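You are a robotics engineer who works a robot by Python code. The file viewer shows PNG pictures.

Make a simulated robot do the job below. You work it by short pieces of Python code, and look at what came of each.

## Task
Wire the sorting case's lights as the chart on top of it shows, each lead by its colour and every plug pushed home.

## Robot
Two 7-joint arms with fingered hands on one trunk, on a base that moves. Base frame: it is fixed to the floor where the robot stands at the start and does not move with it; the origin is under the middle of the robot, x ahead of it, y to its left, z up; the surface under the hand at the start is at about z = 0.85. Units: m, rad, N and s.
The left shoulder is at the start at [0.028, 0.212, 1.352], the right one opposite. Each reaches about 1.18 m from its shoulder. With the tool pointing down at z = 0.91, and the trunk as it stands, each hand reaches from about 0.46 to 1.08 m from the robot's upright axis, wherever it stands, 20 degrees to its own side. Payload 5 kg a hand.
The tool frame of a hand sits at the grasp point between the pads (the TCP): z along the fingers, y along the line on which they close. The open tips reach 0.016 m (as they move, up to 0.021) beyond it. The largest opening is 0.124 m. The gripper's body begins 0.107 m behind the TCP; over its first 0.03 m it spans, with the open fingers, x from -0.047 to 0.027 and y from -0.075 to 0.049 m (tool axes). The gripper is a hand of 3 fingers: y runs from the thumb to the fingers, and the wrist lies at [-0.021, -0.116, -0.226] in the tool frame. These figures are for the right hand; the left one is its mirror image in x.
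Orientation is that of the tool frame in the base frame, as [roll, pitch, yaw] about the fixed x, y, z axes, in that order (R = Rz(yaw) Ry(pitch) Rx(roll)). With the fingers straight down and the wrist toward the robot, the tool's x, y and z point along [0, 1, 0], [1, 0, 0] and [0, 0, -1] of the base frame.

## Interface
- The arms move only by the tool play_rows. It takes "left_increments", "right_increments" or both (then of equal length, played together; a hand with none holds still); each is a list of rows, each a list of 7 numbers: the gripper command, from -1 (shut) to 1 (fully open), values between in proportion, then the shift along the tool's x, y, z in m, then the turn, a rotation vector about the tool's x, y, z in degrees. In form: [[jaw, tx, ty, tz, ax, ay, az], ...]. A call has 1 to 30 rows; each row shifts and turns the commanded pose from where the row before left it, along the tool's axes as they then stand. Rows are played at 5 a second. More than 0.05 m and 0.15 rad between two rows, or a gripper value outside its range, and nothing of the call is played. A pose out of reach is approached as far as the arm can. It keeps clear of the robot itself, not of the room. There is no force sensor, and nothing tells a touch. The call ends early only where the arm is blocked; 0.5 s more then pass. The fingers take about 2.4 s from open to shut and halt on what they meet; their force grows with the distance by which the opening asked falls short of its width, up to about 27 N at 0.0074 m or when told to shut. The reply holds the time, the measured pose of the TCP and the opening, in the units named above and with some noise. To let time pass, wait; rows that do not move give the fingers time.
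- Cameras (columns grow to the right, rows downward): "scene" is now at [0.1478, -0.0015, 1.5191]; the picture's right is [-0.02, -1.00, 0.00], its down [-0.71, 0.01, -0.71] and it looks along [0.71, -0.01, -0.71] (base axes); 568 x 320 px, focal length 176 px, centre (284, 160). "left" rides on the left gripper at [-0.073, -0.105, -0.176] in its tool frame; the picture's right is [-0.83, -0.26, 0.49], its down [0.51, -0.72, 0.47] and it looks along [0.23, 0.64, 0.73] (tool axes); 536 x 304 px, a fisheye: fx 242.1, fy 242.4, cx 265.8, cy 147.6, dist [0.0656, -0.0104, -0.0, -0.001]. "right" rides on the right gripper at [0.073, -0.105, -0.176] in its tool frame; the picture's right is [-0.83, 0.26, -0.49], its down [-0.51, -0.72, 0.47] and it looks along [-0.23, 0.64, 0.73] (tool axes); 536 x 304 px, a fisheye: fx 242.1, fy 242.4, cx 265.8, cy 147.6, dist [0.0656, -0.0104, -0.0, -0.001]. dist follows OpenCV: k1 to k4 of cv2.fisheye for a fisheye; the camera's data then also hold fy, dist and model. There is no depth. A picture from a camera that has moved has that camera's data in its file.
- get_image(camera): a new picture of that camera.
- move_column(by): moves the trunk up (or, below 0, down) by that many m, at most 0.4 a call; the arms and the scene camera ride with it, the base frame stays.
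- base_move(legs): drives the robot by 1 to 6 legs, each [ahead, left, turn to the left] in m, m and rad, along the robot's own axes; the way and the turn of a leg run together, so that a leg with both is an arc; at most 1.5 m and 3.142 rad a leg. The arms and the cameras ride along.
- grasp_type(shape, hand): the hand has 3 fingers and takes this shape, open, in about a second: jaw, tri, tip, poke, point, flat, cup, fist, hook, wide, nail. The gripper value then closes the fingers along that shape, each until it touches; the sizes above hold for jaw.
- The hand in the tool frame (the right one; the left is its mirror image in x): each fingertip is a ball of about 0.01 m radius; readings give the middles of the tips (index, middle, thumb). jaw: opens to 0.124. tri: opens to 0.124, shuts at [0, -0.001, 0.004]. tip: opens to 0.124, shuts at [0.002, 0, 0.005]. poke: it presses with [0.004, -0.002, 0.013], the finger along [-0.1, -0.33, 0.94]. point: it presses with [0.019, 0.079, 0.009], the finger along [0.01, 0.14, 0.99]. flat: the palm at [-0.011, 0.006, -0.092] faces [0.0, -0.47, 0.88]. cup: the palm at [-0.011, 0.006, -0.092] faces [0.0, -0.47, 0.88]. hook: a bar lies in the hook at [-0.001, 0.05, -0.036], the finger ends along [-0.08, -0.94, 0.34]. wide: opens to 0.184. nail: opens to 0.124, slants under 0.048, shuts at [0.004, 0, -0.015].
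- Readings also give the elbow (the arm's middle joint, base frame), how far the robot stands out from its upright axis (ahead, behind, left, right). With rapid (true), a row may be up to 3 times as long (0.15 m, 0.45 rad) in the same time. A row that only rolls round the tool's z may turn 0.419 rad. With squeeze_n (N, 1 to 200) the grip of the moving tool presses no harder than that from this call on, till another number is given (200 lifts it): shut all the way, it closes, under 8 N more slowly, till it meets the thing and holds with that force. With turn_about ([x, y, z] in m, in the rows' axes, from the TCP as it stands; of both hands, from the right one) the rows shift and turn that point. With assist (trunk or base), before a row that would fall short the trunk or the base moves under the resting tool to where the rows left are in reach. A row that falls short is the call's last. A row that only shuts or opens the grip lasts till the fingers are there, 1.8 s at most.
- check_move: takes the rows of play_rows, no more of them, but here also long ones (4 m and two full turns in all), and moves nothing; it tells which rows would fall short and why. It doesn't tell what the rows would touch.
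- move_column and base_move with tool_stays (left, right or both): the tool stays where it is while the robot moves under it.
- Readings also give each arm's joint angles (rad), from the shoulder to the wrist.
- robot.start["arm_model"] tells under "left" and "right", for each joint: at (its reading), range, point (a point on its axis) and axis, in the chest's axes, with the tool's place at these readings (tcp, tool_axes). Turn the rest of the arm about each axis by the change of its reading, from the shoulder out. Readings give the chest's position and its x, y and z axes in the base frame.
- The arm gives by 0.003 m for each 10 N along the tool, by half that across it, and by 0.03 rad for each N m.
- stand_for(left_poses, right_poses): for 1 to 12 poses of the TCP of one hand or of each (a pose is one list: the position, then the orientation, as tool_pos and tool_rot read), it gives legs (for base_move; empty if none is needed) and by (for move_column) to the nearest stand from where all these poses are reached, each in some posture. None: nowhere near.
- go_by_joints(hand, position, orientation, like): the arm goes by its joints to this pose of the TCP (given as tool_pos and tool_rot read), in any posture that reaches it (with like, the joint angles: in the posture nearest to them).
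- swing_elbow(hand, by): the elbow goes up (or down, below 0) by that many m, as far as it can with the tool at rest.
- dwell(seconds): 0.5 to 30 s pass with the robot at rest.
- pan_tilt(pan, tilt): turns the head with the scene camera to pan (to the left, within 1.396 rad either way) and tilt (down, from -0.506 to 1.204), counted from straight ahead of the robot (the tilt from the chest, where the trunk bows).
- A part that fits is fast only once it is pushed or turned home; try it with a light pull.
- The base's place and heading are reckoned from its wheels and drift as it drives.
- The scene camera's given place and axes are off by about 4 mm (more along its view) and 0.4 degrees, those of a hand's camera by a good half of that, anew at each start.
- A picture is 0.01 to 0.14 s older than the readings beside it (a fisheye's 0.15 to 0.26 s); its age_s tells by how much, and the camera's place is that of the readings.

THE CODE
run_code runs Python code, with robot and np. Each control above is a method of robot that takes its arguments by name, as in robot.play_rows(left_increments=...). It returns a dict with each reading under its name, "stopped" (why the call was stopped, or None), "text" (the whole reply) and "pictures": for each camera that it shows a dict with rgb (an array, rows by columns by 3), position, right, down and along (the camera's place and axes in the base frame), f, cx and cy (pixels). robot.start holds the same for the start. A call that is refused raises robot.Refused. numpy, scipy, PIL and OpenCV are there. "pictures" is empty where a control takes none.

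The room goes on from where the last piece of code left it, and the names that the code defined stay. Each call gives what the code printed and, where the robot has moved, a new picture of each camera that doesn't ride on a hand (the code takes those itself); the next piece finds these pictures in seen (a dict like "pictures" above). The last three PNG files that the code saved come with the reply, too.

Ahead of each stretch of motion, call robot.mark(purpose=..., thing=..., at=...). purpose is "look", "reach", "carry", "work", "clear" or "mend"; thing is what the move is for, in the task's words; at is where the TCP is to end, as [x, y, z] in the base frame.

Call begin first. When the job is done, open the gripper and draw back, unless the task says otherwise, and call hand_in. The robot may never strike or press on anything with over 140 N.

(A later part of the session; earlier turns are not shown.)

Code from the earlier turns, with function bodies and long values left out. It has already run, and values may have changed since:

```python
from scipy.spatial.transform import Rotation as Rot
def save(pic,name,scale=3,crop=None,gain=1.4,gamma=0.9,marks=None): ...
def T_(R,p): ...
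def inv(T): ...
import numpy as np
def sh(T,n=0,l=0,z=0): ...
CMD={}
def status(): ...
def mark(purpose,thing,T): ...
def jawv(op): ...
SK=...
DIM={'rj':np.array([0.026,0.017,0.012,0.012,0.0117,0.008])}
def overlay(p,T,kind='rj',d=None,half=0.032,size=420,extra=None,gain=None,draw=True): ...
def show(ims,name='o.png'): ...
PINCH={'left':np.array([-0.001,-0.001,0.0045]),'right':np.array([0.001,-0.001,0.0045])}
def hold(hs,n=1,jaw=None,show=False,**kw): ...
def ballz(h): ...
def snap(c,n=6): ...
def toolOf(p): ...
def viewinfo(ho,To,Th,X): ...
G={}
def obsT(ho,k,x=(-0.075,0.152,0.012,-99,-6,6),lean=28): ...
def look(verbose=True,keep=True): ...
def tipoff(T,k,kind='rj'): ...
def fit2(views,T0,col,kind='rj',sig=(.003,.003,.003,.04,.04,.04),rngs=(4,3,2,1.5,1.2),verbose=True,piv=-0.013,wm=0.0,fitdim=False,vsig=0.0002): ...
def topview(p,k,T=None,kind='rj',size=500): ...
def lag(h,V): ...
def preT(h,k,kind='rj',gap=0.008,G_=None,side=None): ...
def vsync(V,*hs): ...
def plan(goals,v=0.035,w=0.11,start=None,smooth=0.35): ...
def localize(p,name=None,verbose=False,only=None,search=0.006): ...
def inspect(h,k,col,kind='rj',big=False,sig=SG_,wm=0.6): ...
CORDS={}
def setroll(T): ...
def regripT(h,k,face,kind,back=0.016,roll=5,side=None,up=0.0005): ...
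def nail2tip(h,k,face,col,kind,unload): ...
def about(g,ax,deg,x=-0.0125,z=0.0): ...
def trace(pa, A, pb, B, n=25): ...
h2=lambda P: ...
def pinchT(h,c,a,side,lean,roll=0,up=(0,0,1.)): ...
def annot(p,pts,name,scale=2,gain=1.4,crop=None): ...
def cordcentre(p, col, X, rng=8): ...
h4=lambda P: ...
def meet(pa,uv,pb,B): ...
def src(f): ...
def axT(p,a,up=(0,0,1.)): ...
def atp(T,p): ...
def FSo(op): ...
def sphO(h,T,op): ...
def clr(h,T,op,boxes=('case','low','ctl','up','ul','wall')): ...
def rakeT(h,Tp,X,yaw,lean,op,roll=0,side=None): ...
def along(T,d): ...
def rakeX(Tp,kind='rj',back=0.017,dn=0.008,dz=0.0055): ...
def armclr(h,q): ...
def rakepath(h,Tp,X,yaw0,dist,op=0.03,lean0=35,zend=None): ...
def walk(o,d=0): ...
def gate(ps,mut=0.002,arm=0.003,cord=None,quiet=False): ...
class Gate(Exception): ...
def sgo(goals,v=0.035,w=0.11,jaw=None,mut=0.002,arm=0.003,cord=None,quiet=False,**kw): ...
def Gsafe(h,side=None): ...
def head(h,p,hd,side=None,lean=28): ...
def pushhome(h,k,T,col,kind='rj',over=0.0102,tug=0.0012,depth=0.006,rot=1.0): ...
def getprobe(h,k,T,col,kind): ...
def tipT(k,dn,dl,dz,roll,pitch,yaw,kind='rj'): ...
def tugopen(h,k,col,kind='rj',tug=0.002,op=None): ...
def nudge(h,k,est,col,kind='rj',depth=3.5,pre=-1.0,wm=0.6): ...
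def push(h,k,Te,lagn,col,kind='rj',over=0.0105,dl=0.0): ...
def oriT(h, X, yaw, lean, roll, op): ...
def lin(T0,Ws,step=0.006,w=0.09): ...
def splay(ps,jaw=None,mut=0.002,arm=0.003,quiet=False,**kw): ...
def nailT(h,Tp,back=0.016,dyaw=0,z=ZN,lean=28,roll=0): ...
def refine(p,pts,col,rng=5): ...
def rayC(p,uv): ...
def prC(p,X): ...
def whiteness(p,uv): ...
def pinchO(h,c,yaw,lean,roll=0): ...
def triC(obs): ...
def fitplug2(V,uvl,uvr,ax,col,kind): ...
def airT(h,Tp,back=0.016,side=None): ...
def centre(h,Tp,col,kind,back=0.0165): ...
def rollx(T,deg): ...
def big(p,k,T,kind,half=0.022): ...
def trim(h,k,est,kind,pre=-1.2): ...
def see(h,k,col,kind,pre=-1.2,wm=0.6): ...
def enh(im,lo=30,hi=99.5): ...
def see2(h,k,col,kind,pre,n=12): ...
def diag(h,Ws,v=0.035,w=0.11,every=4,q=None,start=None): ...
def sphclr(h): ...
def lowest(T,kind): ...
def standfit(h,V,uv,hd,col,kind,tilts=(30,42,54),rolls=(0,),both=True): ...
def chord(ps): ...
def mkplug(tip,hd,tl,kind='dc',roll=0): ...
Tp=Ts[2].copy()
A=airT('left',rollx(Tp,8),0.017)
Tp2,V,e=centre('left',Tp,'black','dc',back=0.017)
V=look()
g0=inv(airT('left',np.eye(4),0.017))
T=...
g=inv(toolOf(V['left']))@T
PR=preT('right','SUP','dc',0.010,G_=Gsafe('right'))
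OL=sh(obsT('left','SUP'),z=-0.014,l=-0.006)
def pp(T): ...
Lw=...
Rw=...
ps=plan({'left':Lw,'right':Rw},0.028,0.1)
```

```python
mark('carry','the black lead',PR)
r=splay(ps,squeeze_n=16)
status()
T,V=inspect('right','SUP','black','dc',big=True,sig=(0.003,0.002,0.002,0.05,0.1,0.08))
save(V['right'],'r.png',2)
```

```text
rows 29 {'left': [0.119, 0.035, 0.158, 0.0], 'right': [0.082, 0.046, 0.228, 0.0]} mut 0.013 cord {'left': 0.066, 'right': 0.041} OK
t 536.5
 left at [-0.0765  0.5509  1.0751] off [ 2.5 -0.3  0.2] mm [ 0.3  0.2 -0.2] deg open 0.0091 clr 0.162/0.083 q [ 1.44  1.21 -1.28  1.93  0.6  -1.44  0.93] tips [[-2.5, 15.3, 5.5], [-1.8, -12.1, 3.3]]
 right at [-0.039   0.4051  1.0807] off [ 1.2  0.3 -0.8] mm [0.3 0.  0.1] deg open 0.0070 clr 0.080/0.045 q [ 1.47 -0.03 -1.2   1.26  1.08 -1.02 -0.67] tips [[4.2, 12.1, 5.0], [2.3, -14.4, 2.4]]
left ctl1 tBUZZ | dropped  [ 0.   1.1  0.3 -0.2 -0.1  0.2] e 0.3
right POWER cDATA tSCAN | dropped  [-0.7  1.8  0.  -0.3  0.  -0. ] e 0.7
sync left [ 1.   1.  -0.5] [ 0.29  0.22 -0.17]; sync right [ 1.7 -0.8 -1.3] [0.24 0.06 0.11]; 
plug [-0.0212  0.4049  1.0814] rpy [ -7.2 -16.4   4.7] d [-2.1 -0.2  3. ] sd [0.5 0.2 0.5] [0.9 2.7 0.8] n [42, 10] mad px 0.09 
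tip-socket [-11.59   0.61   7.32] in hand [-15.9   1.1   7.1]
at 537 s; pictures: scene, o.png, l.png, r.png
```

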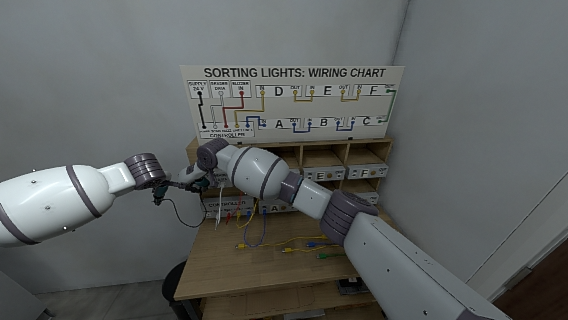

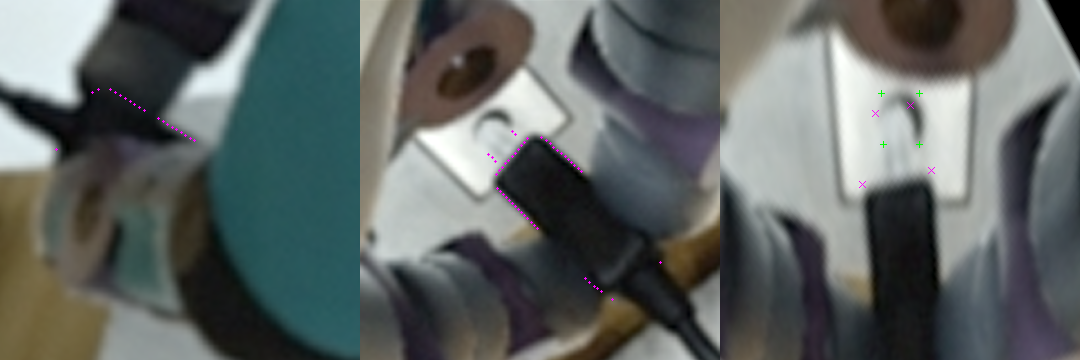

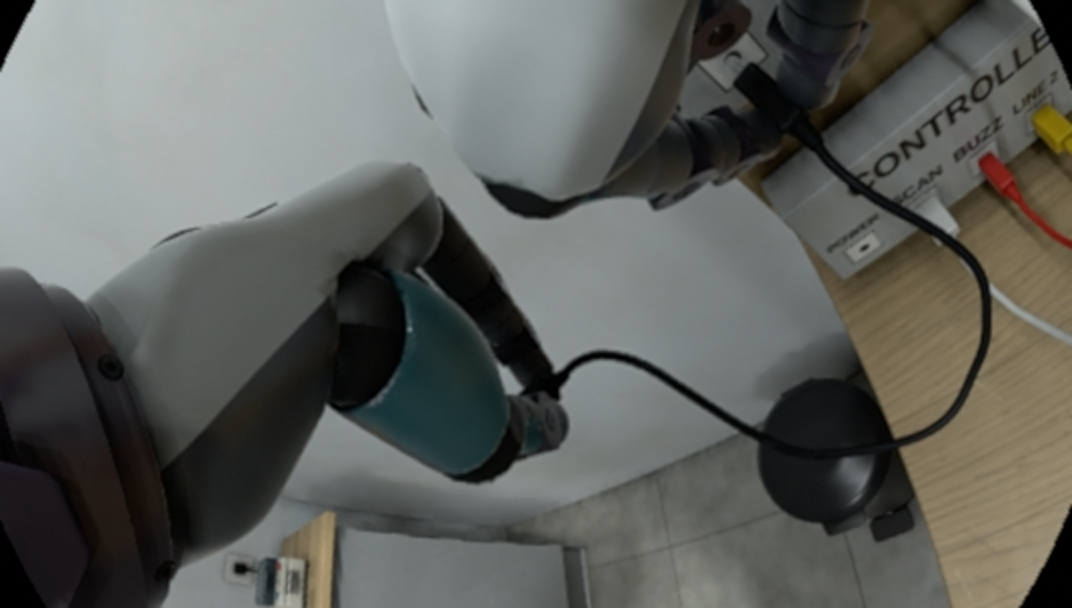

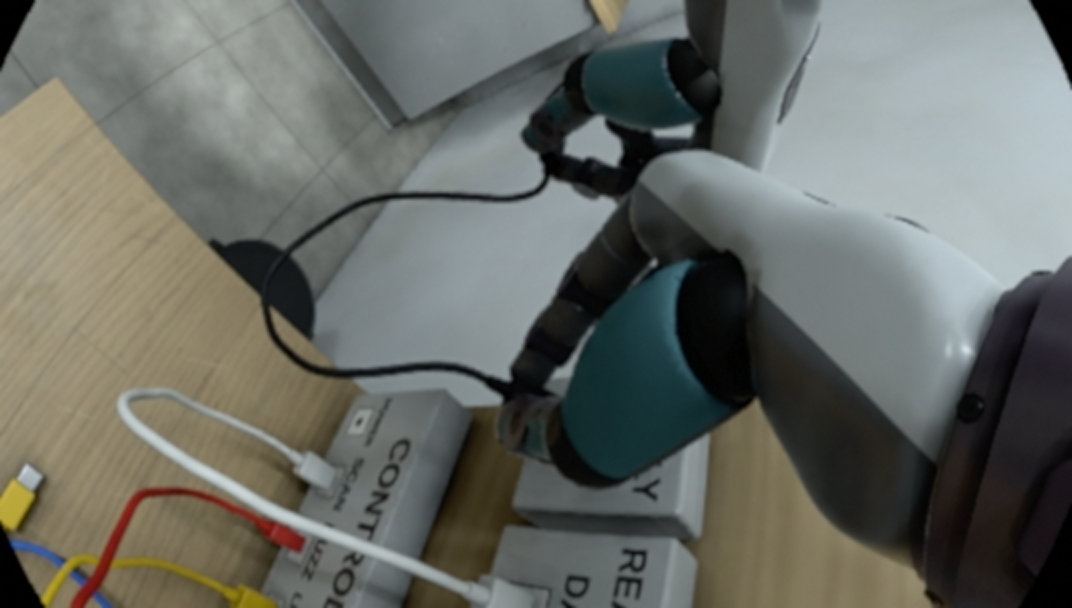

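```python
import cv2
def wire(p,T,kind,k=None,half=60,size=600,gamma=0.6,ctr=None):
    d=DIM[kind];c=prC(p,(T@np.array([-0.008,0,0,1]))[:3] if ctr is None else ctr)[0];s=size/(2*half)
    M=np.array([[s,0,size/2-s*c[0]],[0,s,size/2-s*c[1]]]);im=cv2.warpAffine(np.asarray(p['rgb']).astype(np.float32),M,(size,size),flags=cv2.INTER_CUBIC)
    im=(255*np.clip(im/255,0,1)**gamma).astype(np.uint8).copy()
    def ln(a,b,col,TT=T):
        u=prC(p,np.array([a,b])@TT[:3,:3].T+TT[:3,3])*s+M[:,2];cv2.line(im,tuple((u[0]*16).astype(int)),tuple((u[1]*16).astype(int)),col,1,cv2.LINE_AA,4)
    y,z=d[1]/2,d[2]/2;cs=[(y,z),(y,-z),(-y,-z),(-y,z)]
    for i in range(4):
        a,b=cs[i],cs[(i+1)%4];ln((0,*a),(-d[0],*a),(255,0,255));ln((0,*a),(0,*b),(255,0,255));ln((-d[0],*a),(-d[0],*b),(255,0,255))
    ln((-d[0]-0.02,0,0),(d[3],0,0),(0,255,0))
    if kind in('dc','aj'):
        for i in range(16):
            a,b=np.radians([i*22.5,i*22.5+22.5]);r_=d[4]/2;ln((d[3],r_*np.cos(a),r_*np.sin(a)),(d[3],r_*np.cos(b),r_*np.sin(b)),(255,80,0))
    if k:
        S=T_(np.eye(3),[0,*SK[k]])
        for i in range(16):
            a,b=np.radians([i*22.5,i*22.5+22.5]);r_=0.0032;ln((0,r_*np.cos(a),r_*np.sin(a)),(0,r_*np.cos(b),r_*np.sin(b)),(0,160,255),S)
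    return im
show([wire(V['left'],T,'dc','SUP',half=32,ctr=(T@np.array([-0.014,0,0,1]))[:3]),wire(V['right'],T,'dc','SUP',half=36,ctr=(T@np.array([-0.02,0,0,1]))[:3])])
```

```text
at 537 s; pictures: o.png
```

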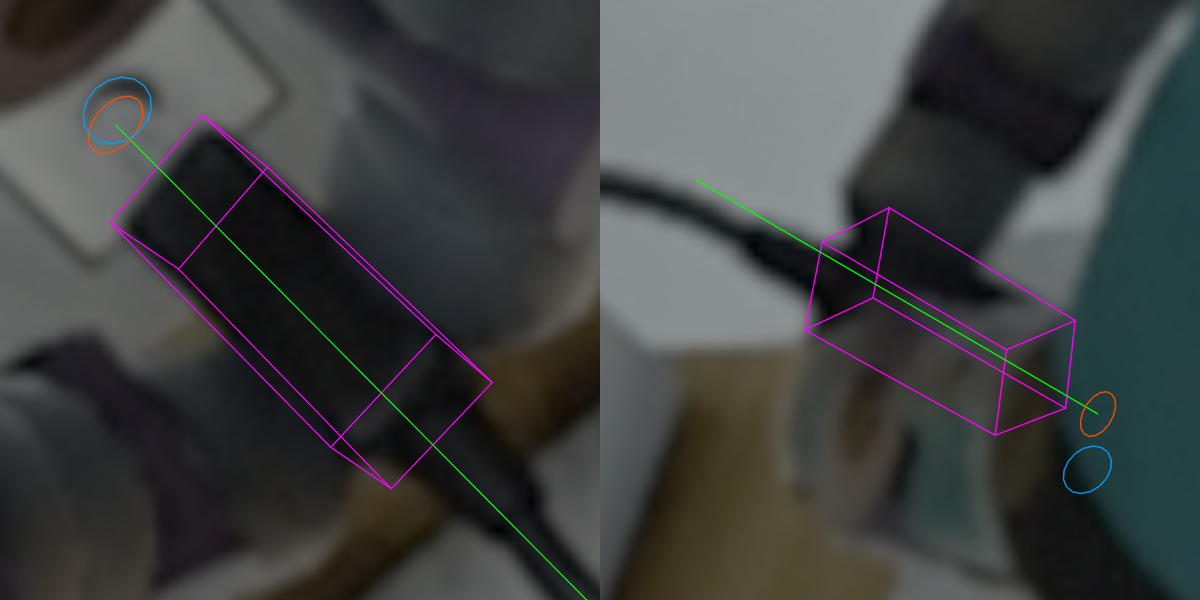

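```python
def crop(p,c,half,size=640,lo=0,hi=None,gamma=0.7,src='rgb',grid=5):
    s=size/(2*half);M=np.array([[s,0,size/2-s*c[0]],[0,s,size/2-s*c[1]]]);im=cv2.warpAffine(np.asarray(p[src]).astype(np.float32),M,(size,size),flags=cv2.INTER_LANCZOS4)
    hi=np.percentile(im,99) if hi is None else hi
    im=(255*np.clip((im-lo)/(hi-lo),0,1)**gamma).astype(np.uint8).copy()
    if grid:
        for u in range(int(c[0]-half)//grid*grid,int(c[0]+half)+1,grid):
            x=int(round(s*u+M[0,2]));cv2.line(im,(x,0),(x,6),(255,255,0),1)
            if u%10==0:cv2.putText(im,str(u),(x-12,18),0,0.4,(255,255,0),1)
        for v in range(int(c[1]-half)//grid*grid,int(c[1]+half)+1,grid):
            y=int(round(s*v+M[1,2]));cv2.line(im,(0,y),(6,y),(255,255,0),1)
            if v%10==0:cv2.putText(im,str(v),(8,y+4),0,0.4,(255,255,0),1)
    return im,M
V={h:localize(snap(h,16)) for h in ('left','right')}
print(V['left']['rgb'].dtype,V['left']['rgb'].max(),np.asarray(V['left']['raw']).shape if V['left'].get('raw') is not None else None)
a,_=crop(V['left'],(385,50),32);b,_=crop(V['right'],(266,198),32)
show([a,b])
```

```text
float32 143.5 ()
at 537 s; pictures: o.png
```

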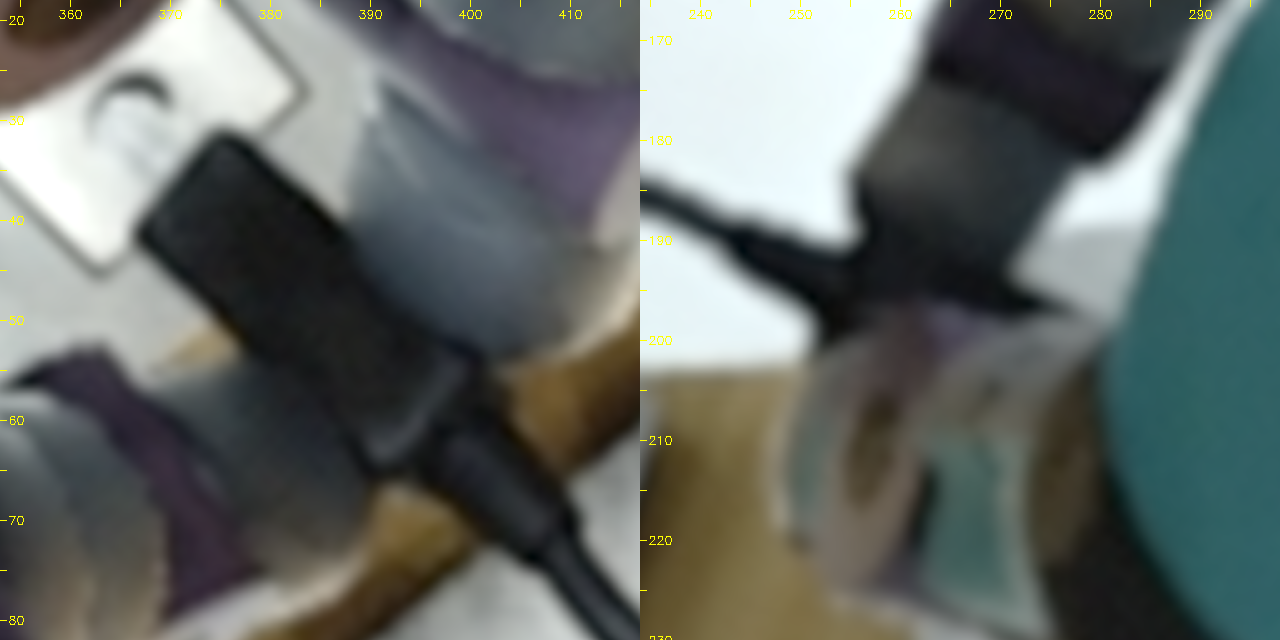

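```python
from scipy.optimize import least_squares
def sdfbox(P,d,rr=0.0012):
    q=np.abs(P-np.array([-d[0]/2,0,0]))-(np.array(d[:3])/2-rr);return np.linalg.norm(np.maximum(q,0),axis=-1)+np.minimum(q.max(-1),0)-rr
def manfit(T0,kind,sil,axp,boot,h=None,bl0=0.012,sigT=(0.005,0.005,0.005,0.15,0.3,0.15),pinchw=1.5e-3,tipp=(),verbose=True,blsig=0.002,Vh=None):
    d=DIM[kind];ts=np.linspace(-0.03,0.03,241)
    S=[(rayC(p,np.array(uv,float))) for p,uv in sil];A=[(rayC(p,np.array(uv,float))) for p,uv in axp]
    def Tof(x):
        D=T_(Rot.from_rotvec(x[3:6]).as_matrix(),x[:3]);P=T_(np.eye(3),[-0.014,0,0]);return T0@P@D@inv(P)
    def res(x):
        T=Tof(x);R,t=T[:3,:3],T[:3,3];r=[]
        for o,dd in S:
            t0=(t-R[:,0]*0.014-o)@dd;P=(o+(t0+ts)[:,None]*dd-t)@R;r.append(sdfbox(P,d).min()/0.0003)
        for o,dd in A:
            nn=np.cross(R[:,0],dd);nn/=np.linalg.norm(nn);r.append((o-t)@nn/0.0003)
        for p,uv in boot:
            r+=list((prC(p,t-R[:,0]*(d[0]+x[6]))[0]-np.array(uv))/0.5)
        for p,uv in tipp:
            r+=list((prC(p,t+R[:,0]*d[3])[0]-np.array(uv))/0.6)
        if h: r.append((inv(T)@toolOf(Vh)@np.r_[PINCH[h],1])[1]/pinchw)
        return np.r_[r,x[:6]/np.array(sigT),(x[6]-bl0)/blsig]
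    s=least_squares(res,np.r_[np.zeros(6),bl0],x_scale=[1e-3]*3+[0.03]*3+[1e-3],diff_step=None);T=Tof(s.x);C=np.linalg.inv(s.jac.T@s.jac);sd=np.sqrt(np.diag(C))
    if verbose:print('pos',T[:3,3].round(4),'rpy',Rot.from_matrix(T[:3,:3]).as_euler('xyz',degrees=True).round(1),'boot',round(s.x[6],4),'sd',(sd[:3]*1e3).round(1),np.degrees(sd[3:6]).round(1),'\nres',s.fun.round(1))
    return T
cl=lambda x,y:(V['left'],(353+x/10,18+y/10));cr=lambda x,y:(V['right'],(234+(x-640)/10,166+y/10))
sil=[cl(*u) for u in [(152,211),(185,172),(210,140),(275,160),(320,205),(350,236),(165,266),(205,306),(240,345)]]+[cr(1015,280),cr(1060,303)]
axp=[cl(490,478),cl(530,517),cl(135,128),cr(770,257),cr(810,278)]
boot=[cl(555,540),cr(735,238)]
Tm=manfit(T,'dc',sil,axp,boot,'right',Vh=V['right']);print(tipoff(Tm,'SUP','dc'),(inv(toolOf(V['right']))@Tm).round(4))
show([wire(V['left'],Tm,'dc','SUP',half=32,gamma=0.4,ctr=(T@np.array([-0.014,0,0,1]))[:3]),wire(V['right'],Tm,'dc','SUP',half=36,gamma=0.4,ctr=(T@np.array([-0.02,0,0,1]))[:3])])
```

```text
pos [-0.0221  0.4048  1.0824] rpy [ -5.5 -25.1   5.8] boot 0.0094 sd [0.3 0.1 0.3] [2.  1.5 0.5] 
res [-0.5 -0.2  0.4  0.1 -0.5 -1.1 -0.3 -0.1  0.7  0.5 -0.   0.2 -0.2 -1.2 -0.  -0.7 -0.2  0.8  0.1  0.5 -0.3 -0.1 -0.  -0.2  0.2 -0.5 -0.  -1.3]
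[-13.1    0.63   9.75] [[-0.9946  0.095  -0.0418 -0.0156]
 [ 0.0929  0.9944  0.0496  0.0009]
 [ 0.0463  0.0454 -0.9979  0.0058]
 [ 0.      0.      0.      1.    ]]
at 537 s; pictures: o.png
```

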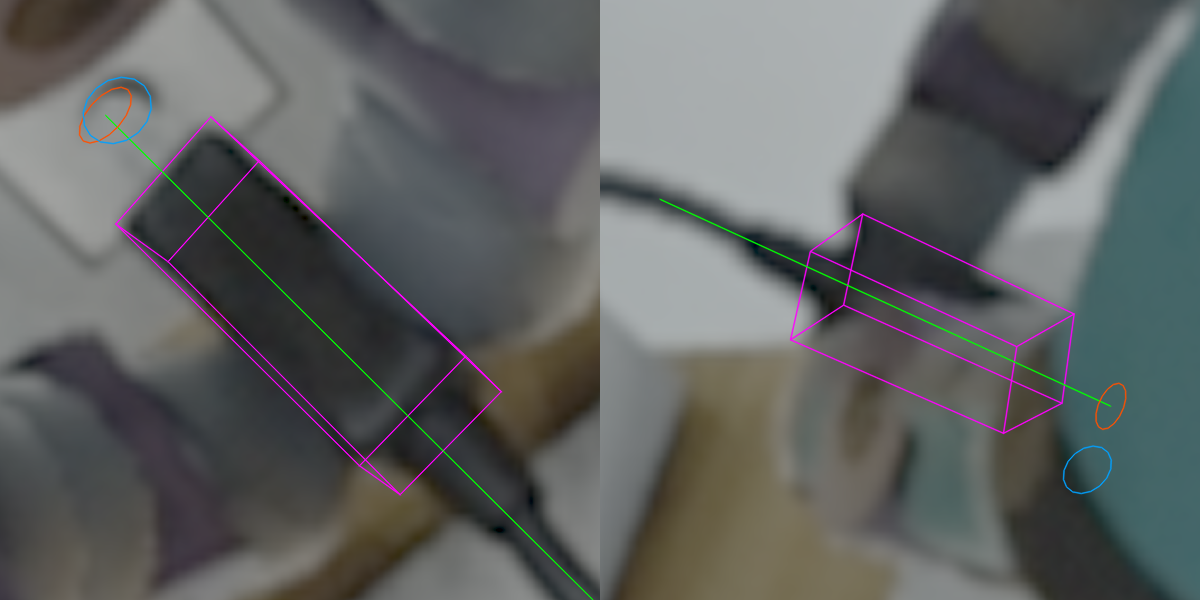

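```python
from scipy.ndimage import map_coordinates
def prof(p,a,b,n=81):
    L=np.asarray(p['rgb']).astype(float).mean(2);u=np.linspace(a,b,n);return u,map_coordinates(L,[u[:,1],u[:,0]],order=3)
def darkmid(p,c,dirn,half=6):
    nn=np.array([-dirn[1],dirn[0]]);u,f=prof(p,np.array(c)-nn*half,np.array(c)+nn*half,121);i=f[30:91].argmin()+30;out=[]
    for sl in(slice(i,None,-1),slice(i,None)):
        g_=f[sl];U=u[sl];th=(g_.max()+f[i])/2;j=np.argmax(g_>th);t=(th-g_[j-1])/(g_[j]-g_[j-1]);out.append(U[j-1]+t*(U[j]-U[j-1]))
    return (out[0]+out[1])/2,np.linalg.norm(out[0]-out[1])
dr=np.array([np.cos(.5),np.sin(.5)]);pts=[]
for s in np.arange(-8,10.1,1):
    m,w=darkmid(V['right'],np.array([243.5,189.8])+dr*s,dr);pts.append(m);print(s,m.round(2),round(w,2))
for x in (271.5,272.5,273.5,274.5,275.5):
    u,f=prof(V['right'],(x,191),(x,197+(x-271.5)*0.2));i=f.argmin();th=(f[:i].max()+f[i])/2;j=np.where(f[:i]>th)[0][-1];print(x,u[j].round(2),f[i].round(0),f[:i].max().round(0))
for ang in (10,15,20,25):
    Tq=tipT('SUP',10,0,0,0,0,0,'dc');H=Tq@inv(tipT('SUP',-13,0.6,9,0,-ang,3,'dc'))@CMD['right'];print(ang,pp(H));gate(plan({'right':[H]},0.02,0.1))
```

```text
-8.0 [236.31 186.28] 3.92
-7.0 [237.24 186.65] 3.91
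-6.0 [238.18 187.03] 4.02
-5.0 [239.08 187.47] 3.94
-4.0 [239.94 187.97] 3.9
-3.0 [240.81 188.46] 3.85
-2.0 [241.71 188.9 ] 3.87
-1.0 [242.61 189.34] 4.29
0.0 [243.51 189.78] 5.04
1.0 [244.39 190.26] 5.64
2.0 [245.24 190.79] 5.99
3.0 [246.12 191.27] 6.28
4.0 [247.05 191.65] 6.66
5.0 [247.98 192.04] 6.82
6.0 [248.87 192.49] 6.81
7.0 [249.77 192.93] 6.97
8.0 [250.69 193.33] 7.23
9.0 [251.57 193.8 ] 7.51
10.0 [252.44 194.3 ] 7.85
271.5 [271.5  194.38] 2.0 25.0
272.5 [272.5  194.56] 2.0 41.0
273.5 [273.5  194.76] 5.0 53.0
274.5 [274.5  194.96] 11.0 59.0
275.5 [275.5  195.25] 17.0 61.0
10 (array([-0.016,  0.405,  1.076]), array([-179.,   18.,  177.]))
rows 4 {'right': [0.028, 0.011, 0.282, 0.0]} mut 0.034 cord {'right': 0.037} OK
15 (array([-0.016,  0.405,  1.078]), array([-179.,   13.,  177.]))
rows 5 {'right': [0.01, 0.005, 0.247, 0.0]} mut 0.034 cord {'right': 0.038} OK
20 (array([-0.016,  0.405,  1.08 ]), array([-179.,    8.,  177.]))
rows 7 {'right': [-0.008, 0.0, 0.205, 0.0]} mut 0.034 cord {'right': 0.039} GATE
25 (array([-0.016,  0.405,  1.083]), array([-178.,    3.,  177.]))
rows 8 {'right': [-0.026, -0.004, 0.154, 0.0]} mut 0.034 cord {'right': 0.039} GATE
at 537 s; pictures: none, as the robot has not moved
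```

```python
est=(-12.8,0.6,9.3,-5.5,-23.5,5.5)
Tcur=tipT('SUP',*est,kind='dc')
X=np.array([-0.002,*SK['SUP']])
print('now',viewinfo('left',CMD['left'],CMD['right'],X))
for pit in (-5,-8):
  for roll in (-5.5,):
    H=tipT('SUP',-2.5,0,0,roll,pit,0,'dc')@inv(Tcur)@CMD['right'];print(pit,pp(H))
    gate({'right':lin(CMD['right'],[H,sh(H,n=0.006)])})
    for d in ((0,0,0),(-0.02,0,-0.015),(-0.03,0,-0.03),(-0.04,0,-0.04),(-0.05,0,-0.03),(-0.02,0.01,-0.03),(-0.02,-0.01,-0.03),(-0.06,0,-0.06)):
        print('  ',d,viewinfo('left',sh(CMD['left'],n=d[0],l=d[1],z=d[2]),H,X))
```

```text
now {'uv': array([366.52061832,  30.05909197]), 'free': np.float64(30.059091567993164), 'los': np.float64(0.004854328559463168), 'dist': np.float64(0.21045052077356055), 'dir': array([-0.81204416, -0.02047435,  0.58323673])}
-5 (array([-0.029,  0.406,  1.079]), array([-178.,   10.,  175.]))
rows 6 {'right': [0.008, 0.007, 0.23, 0.0]} mut 0.034 cord {'right': 0.039} OK
   (0, 0, 0) {'uv': array([366.52061832,  30.05909197]), 'free': np.float64(30.059091567993164), 'los': np.float64(0.01274234677813226), 'dist': np.float64(0.21045052077356055), 'dir': array([-0.81204416, -0.02047435,  0.58323673])}
   (-0.02, 0, -0.015) {'uv': array([346.56036017,   9.12561657]), 'free': np.float64(9.125617027282715), 'los': np.float64(0.010977671844678025), 'dist': np.float64(0.21924404697601943), 'dir': array([-0.87069692, -0.01965315,  0.49142713])}
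   (-0.03, 0, -0.03) {'uv': array([330.95724343,  -5.94926172]), 'free': np.float64(-6.949261719797647), 'los': np.float64(0.009689362035017848), 'dist': np.float64(0.22131104863800868), 'dir': array([-0.90775005, -0.0194696 ,  0.41905939])}
   (-0.04, 0, -0.04) {'uv': array([319.42142264, -16.62649956]), 'free': np.float64(-17.62649955965381), 'los': np.float64(0.008813576423797443), 'dist': np.float64(0.22658692173435893), 'dir': array([-0.93074708, -0.01901626,  0.3651688 ])}
   (-0.05, 0, -0.03) {'uv': array([324.32512609, -12.58187619]), 'free': np.float64(-13.58187619384691), 'los': np.float64(0.009185569176453438), 'dist': np.float64(0.23961298984135054), 'dir': array([-0.92188289, -0.01798248,  0.38705111])}
   (-0.02, 0.01, -0.03) {'uv': array([343.32633172, -10.99787797]), 'free': np.float64(-11.997877970828199), 'los': np.float64(0.010206084470201956), 'dist': np.float64(0.21230756272078494), 'dir': array([-0.89914421,  0.02680622,  0.43683076])}
   (-0.02, -0.01, -0.03) {'uv': array([326.12674762,   6.60641385]), 'free': np.float64(6.606413841247559), 'los': np.float64(0.009069343896981634), 'dist': np.float64(0.212713080600639), 'dir': array([-0.89743008, -0.06726825,  0.43599798])}
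   (-0.06, 0, -0.06) {'uv': array([297.26592136, -35.88637938]), 'free': np.float64(-36.88637937656168), 'los': np.float64(0.007369284494024261), 'dist': np.float64(0.23930678804548625), 'dir': array([-0.96484984, -0.01800549,  0.26218426])}
-8 (array([-0.029,  0.406,  1.078]), array([-178.,   13.,  175.]))
rows 6 {'right': [0.019, 0.01, 0.253, 0.0]} mut 0.034 cord {'right': 0.039} OK
   (0, 0, 0) {'uv': array([366.52061832,  30.05909197]), 'free': np.float64(30.059091567993164), 'los': np.float64(0.013576316013456784), 'dist': np.float64(0.21045052077356055), 'dir': array([-0.81204416, -0.02047435,  0.58323673])}
   (-0.02, 0, -0.015) {'uv': array([346.56036017,   9.12561657]), 'free': np.float64(9.125617027282715), 'los': np.float64(0.011813639975090875), 'dist': np.float64(0.21924404697601943), 'dir': array([-0.87069692, -0.01965315,  0.49142713])}
   (-0.03, 0, -0.03) {'uv': array([330.95724343,  -5.94926172]), 'free': np.float64(-6.949261719797647), 'los': np.float64(0.010499357309070192), 'dist': np.float64(0.22131104863800868), 'dir': array([-0.90775005, -0.0194696 ,  0.41905939])}
   (-0.04, 0, -0.04) {'uv': array([319.42142264, -16.62649956]), 'free': np.float64(-17.62649955965381), 'los': np.float64(0.009586955959962456), 'dist': np.float64(0.22658692173435893), 'dir': array([-0.93074708, -0.01901626,  0.3651688 ])}
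   (-0.05, 0, -0.03) {'uv': array([324.32512609, -12.58187619]), 'free': np.float64(-13.58187619384691), 'los': np.float64(0.009974041498443722), 'dist': np.float64(0.23961298984135054), 'dir': array([-0.92188289, -0.01798248,  0.38705111])}
   (-0.02, 0.01, -0.03) {'uv': array([343.32633172, -10.99787797]), 'free': np.float64(-11.997877970828199), 'los': np.float64(0.01091260213367186), 'dist': np.float64(0.21230756272078494), 'dir': array([-0.89914421,  0.02680622,  0.43683076])}
   (-0.02, -0.01, -0.03) {'uv': array([326.12674762,   6.60641385]), 'free': np.float64(6.606413841247559), 'los': np.float64(0.009948524445195657), 'dist': np.float64(0.212713080600639), 'dir': array([-0.89743008, -0.06726825,  0.43599798])}
   (-0.06, 0, -0.06) {'uv': array([297.26592136, -35.88637938]), 'free': np.float64(-36.88637937656168), 'los': np.float64(0.008030217723123049), 'dist': np.float64(0.23930678804548625), 'dir': array([-0.96484984, -0.01800549,  0.26218426])}
at 537 s; pictures: none, as the robot has not moved
```

```python
H=tipT('SUP',-3.5,0,0,-4,-6,0,'dc')@inv(Tcur)@CMD['right']
mark('carry','the black lead',H)
r=splay({'right':lin(CMD['right'],[H],step=0.003,w=0.06)},squeeze_n=200)
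status()
V={h:localize(snap(h,16)) for h in ('left','right')};vsync(V)
Tpred=toolOf(V['right'])@inv(r0tool)@Tcur if 'r0tool' in globals() and False else tipT('SUP',-3.5,0,0,-4,-6,0,'dc')
cL=prC(V['left'],(Tpred@np.array([-0.012,0,0,1]))[:3])[0].round();print(cL)
a,_=crop(V['left'],cL,32);b,_=crop(V['right'],(266,198),32)
show([a,b])
show([wire(V['left'],Tpred,'dc','SUP',half=32,gamma=0.4),wire(V['right'],Tpred,'dc','SUP',half=36,gamma=0.4,ctr=(Tpred@np.array([-0.02,0,0,1]))[:3])],'w.png')
```

```text
rows 7 {'right': [0.018, 0.015, 0.26, 0.0]} mut 0.034 cord {'right': 0.039} OK
t 538.6
 left at [-0.0766  0.5512  1.0748] off [ 1.4 -0.9  0.4] mm [-0. -0.  0.] deg open 0.0091 clr 0.162/0.083 q [ 1.44  1.21 -1.28  1.92  0.6  -1.44  0.93] tips [[-2.5, 15.3, 5.5], [-1.8, -12.1, 3.3]]
 right at [-0.03    0.4069  1.0799] off [-0.1  1.2  0.9] mm [-0.   0.1 -0.1] deg open 0.0069 clr 0.017/0.015 q [ 1.61 -0.11 -1.32  0.98  1.48 -1.06 -0.66] tips [[3.4, 10.6, 4.6], [-0.1, -13.9, 2.9]]
sync left [-0.1 -0.2 -0.1] [ 0. -0.  0.]; sync right [ 0.7 -1.   0.2] [ 0.01 -0.05 -0.13]; 
[380.  46.]
at 539 s; pictures: scene, o.png, w.png
```

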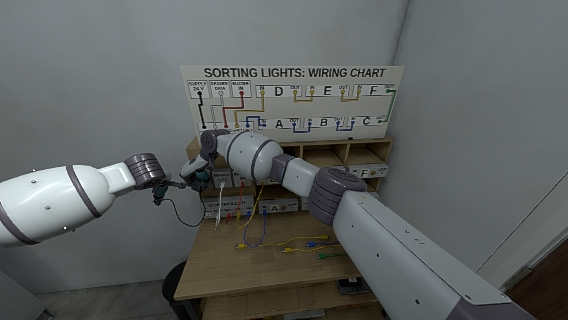

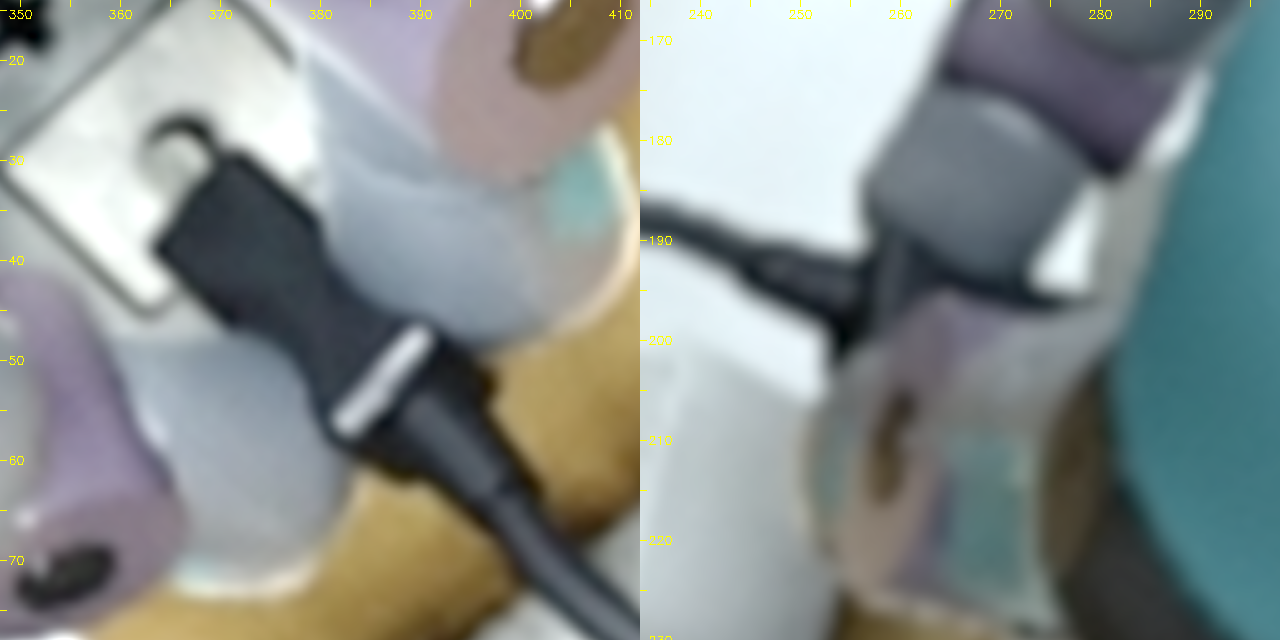

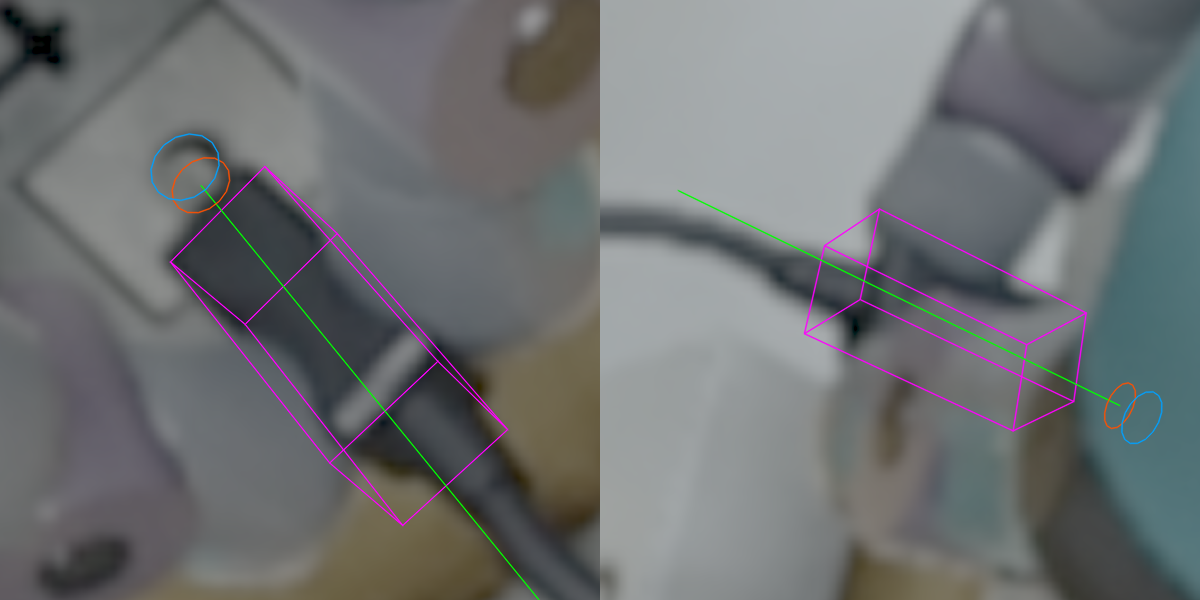

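```python
def bootline(p,c,ang,rng=(-4,10.1)):
    dr=np.array([np.cos(ang),np.sin(ang)]);o=[]
    for s in np.arange(*rng,1.0):
        m,w=darkmid(p,np.array(c)+dr*s,dr);o.append([s,*m,w])
    return np.array(o)
B=bootline(V['right'],(244.2,191.7),0.33);print(B.round(2))
cl=lambda x,y:(V['left'],(348+x/10,14+y/10));cr=lambda x,y:(V['right'],(234+(x-640)/10,166+y/10))
sil=[cl(*u) for u in [(163,228),(190,193),(262,163),(290,191),(312,214),(170,272),(200,302),(225,325),(497,385),(385,476)]]+[cr(1038,281),cr(1068,292)]
axp=[cl(450,430),cl(485,469),cl(175,165)]+[(V['right'],B[i,1:3]) for i in (6,9,12)]
boot=[cl(515,503),(V['right'],B[4,1:3])]
Tm=manfit(Tpred,'dc',sil,axp,boot,'right',Vh=V['right'],bl0=0.010);print(tipoff(Tm,'SUP','dc'),(inv(toolOf(V['right']))@Tm).round(4))
show([wire(V['left'],Tm,'dc','SUP',half=32,gamma=0.4),wire(V['right'],Tm,'dc','SUP',half=36,gamma=0.4,ctr=(Tm@np.array([-0.02,0,0,1]))[:3])],'w.png')
```

```text
[[ -4.   240.6  189.88   4.49]
 [ -3.   241.5  190.34   4.52]
 [ -2.   242.4  190.77   4.54]
 [ -1.   243.3  191.25   4.66]
 [  0.   244.16 191.82   5.03]
 [  1.   245.04 192.34   5.53]
 [  2.   245.97 192.71   6.1 ]
 [  3.   246.93 192.99   6.57]
 [  4.   247.89 193.27   6.85]
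 [  5.   248.82 193.63   7.04]
 [  6.   249.75 194.03   7.12]
 [  7.   250.69 194.36   7.32]
 [  8.   251.63 194.68   7.63]
 [  9.   252.58 195.02   7.87]
 [ 10.   253.5  195.42   8.07]]
pos [-0.0115  0.4058  1.0769] rpy [-5.3 -8.7  4.8] boot 0.0101 sd [0.5 0.1 0.3] [1.9 1.3 0.4] 
res [-0.6 -0.  -0.3 -1.  -1.6 -0.   0.1 -0.2 -1.5 -0.4  0.4  0.4 -1.3 -0.7 -2.4 -0.3  0.  -0.  -0.4 -0.3 -0.6  0.  -0.4  0.4 -0.1  0.  -0.1 -0.2  0.5  0.1]
[-1.66  1.47  1.56] [[-0.9851  0.171  -0.0164 -0.0168]
 [ 0.1698  0.9838  0.0578  0.0027]
 [ 0.026   0.0542 -0.9982  0.0054]
 [ 0.      0.      0.      1.    ]]
at 539 s; pictures: w.png
```

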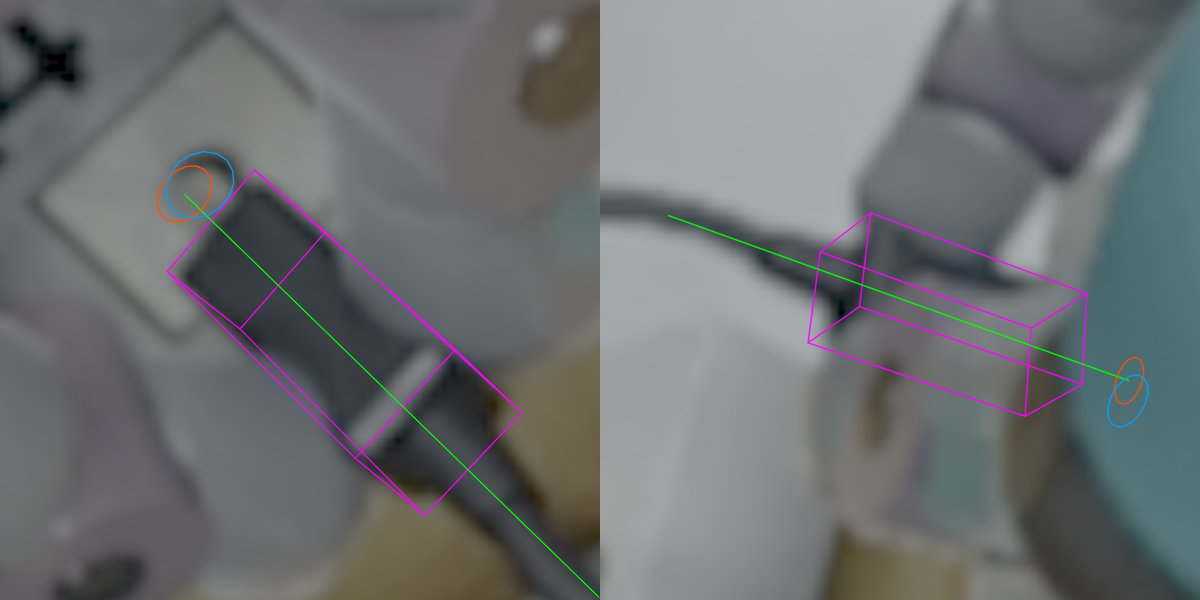

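```python
Te=tipT('SUP',-1.7,1.3,1.5,-5,-8.7,4.8,'dc');Hh=inv(Te)@CMD['right']
W=[tipT('SUP',-1.6,0,1.0,-5,-7.5,1.0,'dc')@Hh,tipT('SUP',0.3,0,0,-5,-7.5,1.0,'dc')@Hh,tipT('SUP',3.5,0,0.2,-5,-7.5,1.0,'dc')@Hh]
mark('work','the black lead',W[-1])
r=splay({'right':lin(CMD['right'],W,step=0.0015,w=0.03)})
status()
V={h:localize(snap(h,16)) for h in ('left','right')};print(lag('right',V))
Tpred=tipT('SUP',3.5,0,0.2,-5,-7.5,1.0,'dc')
a,_=crop(V['left'],(378,44),32);b,_=crop(V['right'],(266,198),32)
show([a,b])
show([wire(V['left'],Tpred,'dc','SUP',half=32,gamma=0.4),wire(V['right'],Tpred,'dc','SUP',half=36,gamma=0.4,ctr=(Tpred@np.array([-0.02,0,0,1]))[:3])],'w.png')
```

```text
rows 9 {'right': [0.014, 0.005, 0.286, 0.0]} mut 0.044 cord {'right': 0.039} OK
t 541.0
 left at [-0.0767  0.5511  1.0751] off [ 1.3 -0.8  0.8] mm [-0. -0.  0.] deg open 0.0091 clr 0.163/0.084 q [ 1.44  1.21 -1.28  1.92  0.6  -1.44  0.93] tips [[-2.5, 15.3, 5.5], [-1.8, -12.1, 3.3]]
 right at [-0.0253  0.4071  1.0787] off [-1.2  1.9  0.3] mm [-0.1  0.1 -0.3] deg open 0.0067 clr 0.014/0.007 q [ 1.67 -0.11 -1.44  0.96  1.57 -0.99 -0.59] tips [[3.4, 10.6, 4.6], [1.6, -13.9, 2.8]]
[-1.5  2.2 -0. ]
at 542 s; pictures: scene, o.png, w.png
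```

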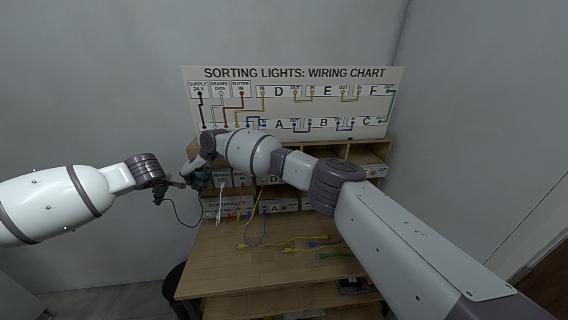

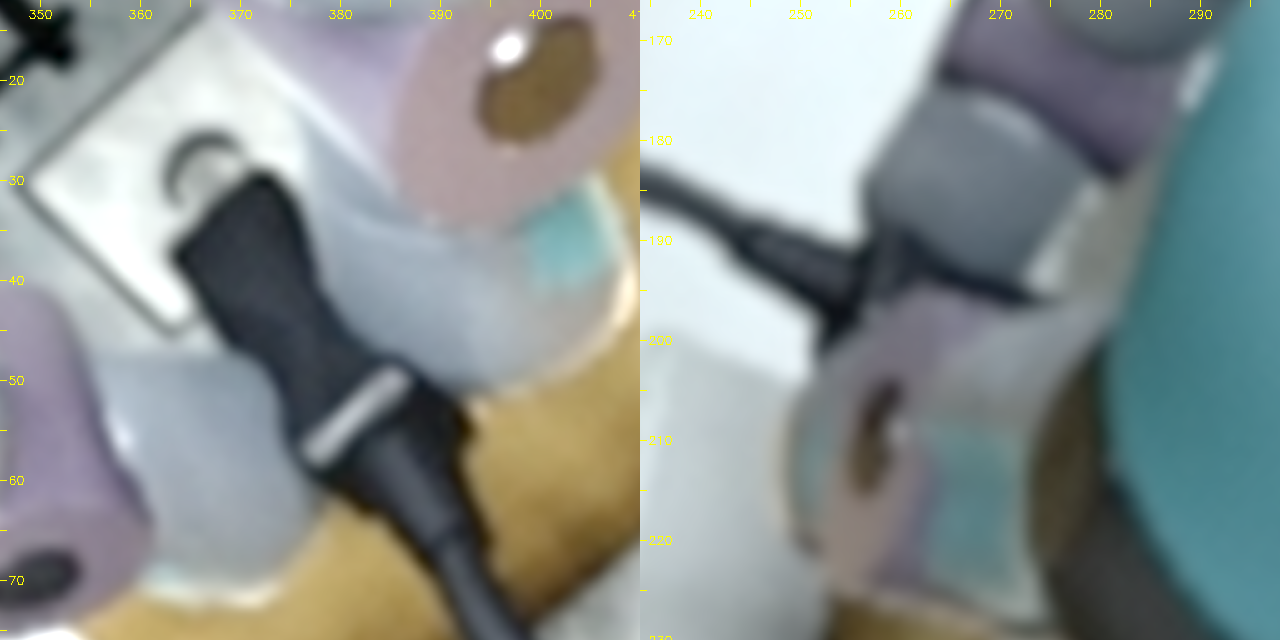

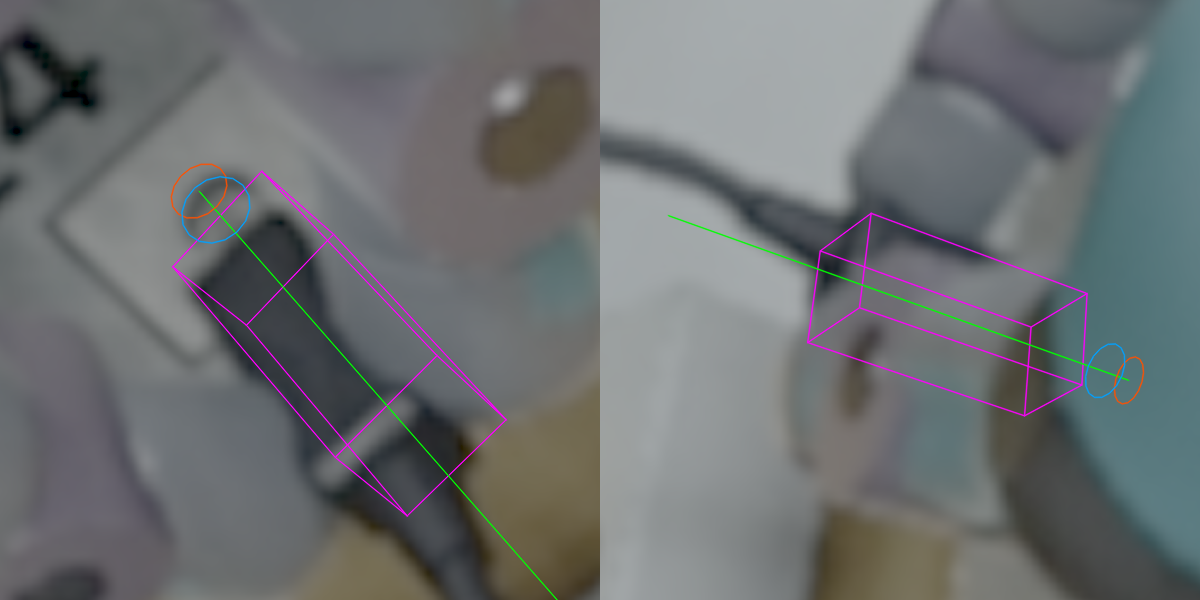

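```python
B=bootline(V['right'],(243.8,189.0),0.45);print(B[[2,3,4,5,6,9,12]].round(2))
cl=lambda x,y:(V['left'],(346+x/10,12+y/10));cr=lambda x,y:(V['right'],(234+(x-640)/10,166+y/10))
sil=[cl(*u) for u in [(195,222),(228,192),(292,200),(306,235),(190,283),(212,315),(232,345),(468,420),(345,497)]]+[cr(990,281),cr(1030,295)]
axp=[cl(405,470),cl(435,512),cl(210,180)]+[(V['right'],B[i,1:3]) for i in (6,9,12)]
boot=[cl(455,545),(V['right'],B[4,1:3])]
Tm=manfit(Tpred,'dc',sil,axp,boot,'right',Vh=V['right'],bl0=0.010,blsig=0.0005);print(tipoff(Tm,'SUP','dc'),(inv(toolOf(V['right']))@Tm).round(4))
show([wire(V['left'],Tm,'dc','SUP',half=32,gamma=0.4),wire(V['right'],Tm,'dc','SUP',half=36,gamma=0.4,ctr=(Tm@np.array([-0.02,0,0,1]))[:3])],'w.png')
show([topview(V['left'],'SUP',Tm,'dc',size=600)])
```

```text
[[ -2.   242.01 188.11   4.21]
 [ -1.   242.82 188.73   4.4 ]
 [  0.   243.61 189.39   4.98]
 [  1.   244.45 189.94   5.65]
 [  2.   245.36 190.37   6.13]
 [  5.   248.05 191.69   6.75]
 [  8.   250.74 193.02   7.33]]
pos [-0.0076  0.4057  1.0739] rpy [-2.1 -4.4 -3.8] boot 0.0105 sd [0.5 0.1 0.4] [2.3 1.  0.4] 
res [ 0.6  0.7 -2.3 -6.  -1.1 -1.3 -1.4 -0.6 -1.1 -1.9 -0.2  0.2 -0.4 -0.8  0.5  0.5  0.6  0.2  0.5  0.9  1.  -0.5 -0.3  0.4 -0.2  0.3  0.2 -0.5  1. ]
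[ 2.36 -0.05 -2.22] [[-0.9931  0.0849 -0.0805 -0.017 ]
 [ 0.0836  0.9963  0.0189  0.0012]
 [ 0.0818  0.0121 -0.9966  0.0074]
 [ 0.      0.      0.      1.    ]]
at 542 s; pictures: w.png, o.png
```

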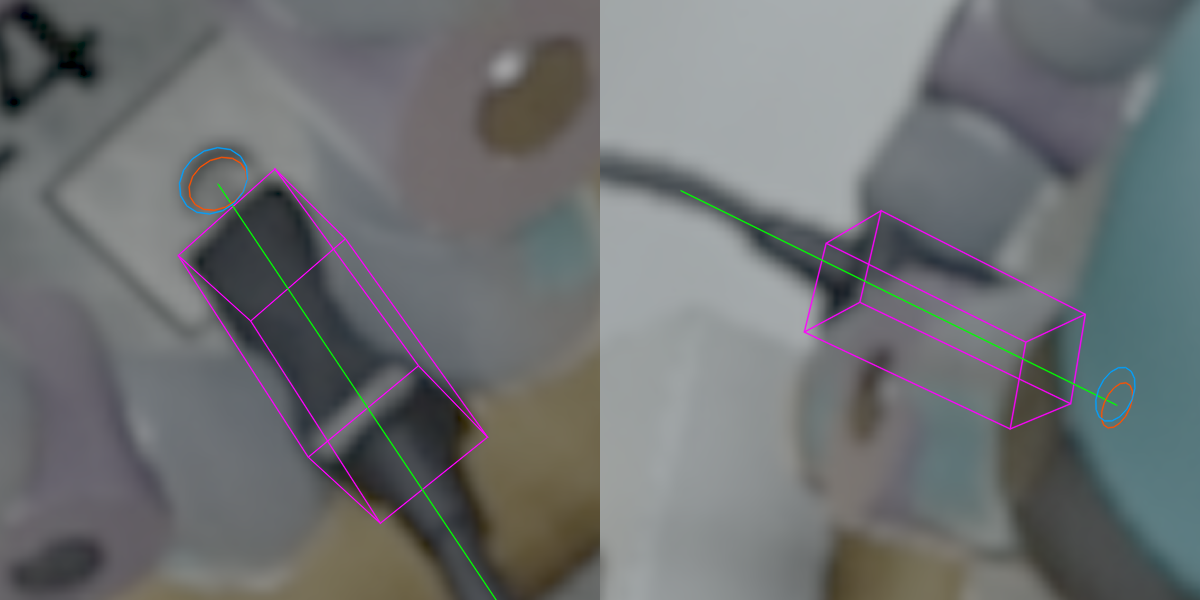

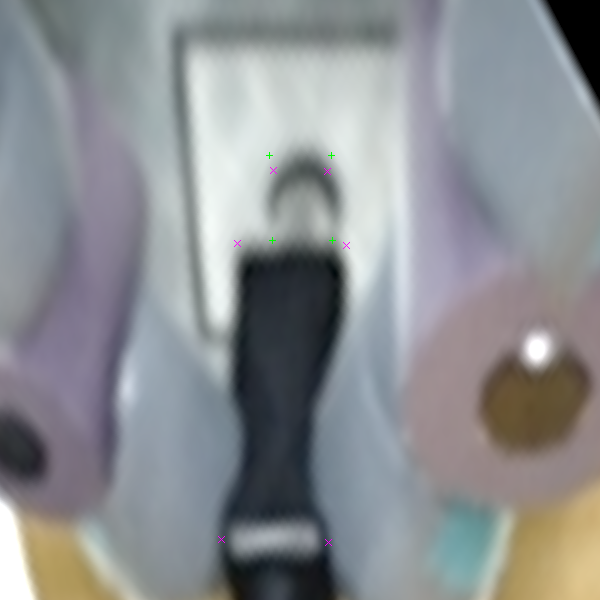

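```python
Te=tipT('SUP',0,0,-0.5,-2,-4.4,-3.8,'dc');Hh=inv(Te)@CMD['right']
W=[tipT('SUP',0.2,0,0.1,-2,-5.4,-2.0,'dc')@Hh,tipT('SUP',3.6,0,0.3,-2,-6.4,-2.0,'dc')@Hh]
mark('work','the black lead',W[-1])
r=splay({'right':lin(CMD['right'],W,step=0.0018,w=0.03)})
status()
V={h:localize(snap(h,16)) for h in ('left','right')};print(lag('right',V))
a,_=crop(V['left'],(378,44),32);b,_=crop(V['right'],(266,198),32)
show([a,b])
show([topview(V['left'],'SUP',Tm,'dc',size=600)],'w.png')
```

```text
rows 5 {'right': [0.014, 0.005, 0.297, 0.0]} mut 0.046 cord {'right': 0.039} OK
t 542.8
 left at [-0.0803  0.5525  1.0752] off [-2.2  0.6  0.9] mm [-0. -0.  0.] deg open 0.0091 clr 0.163/0.084 q [ 1.44  1.21 -1.28  1.93  0.61 -1.44  0.93] tips [[-2.5, 15.3, 5.5], [-1.8, -12.1, 3.3]]
 right at [-0.0228  0.4073  1.0798] off [-2.3  2.9  1.4] mm [0.2 0.2 0. ] deg open 0.0067 clr 0.017/0.008 q [ 1.68 -0.1  -1.45  0.97  1.58 -0.97 -0.62] tips [[3.4, 10.6, 4.6], [1.6, -13.9, 2.8]]
[-4.7  2.  -0.5]
at 543 s; pictures: scene, o.png, w.png
```

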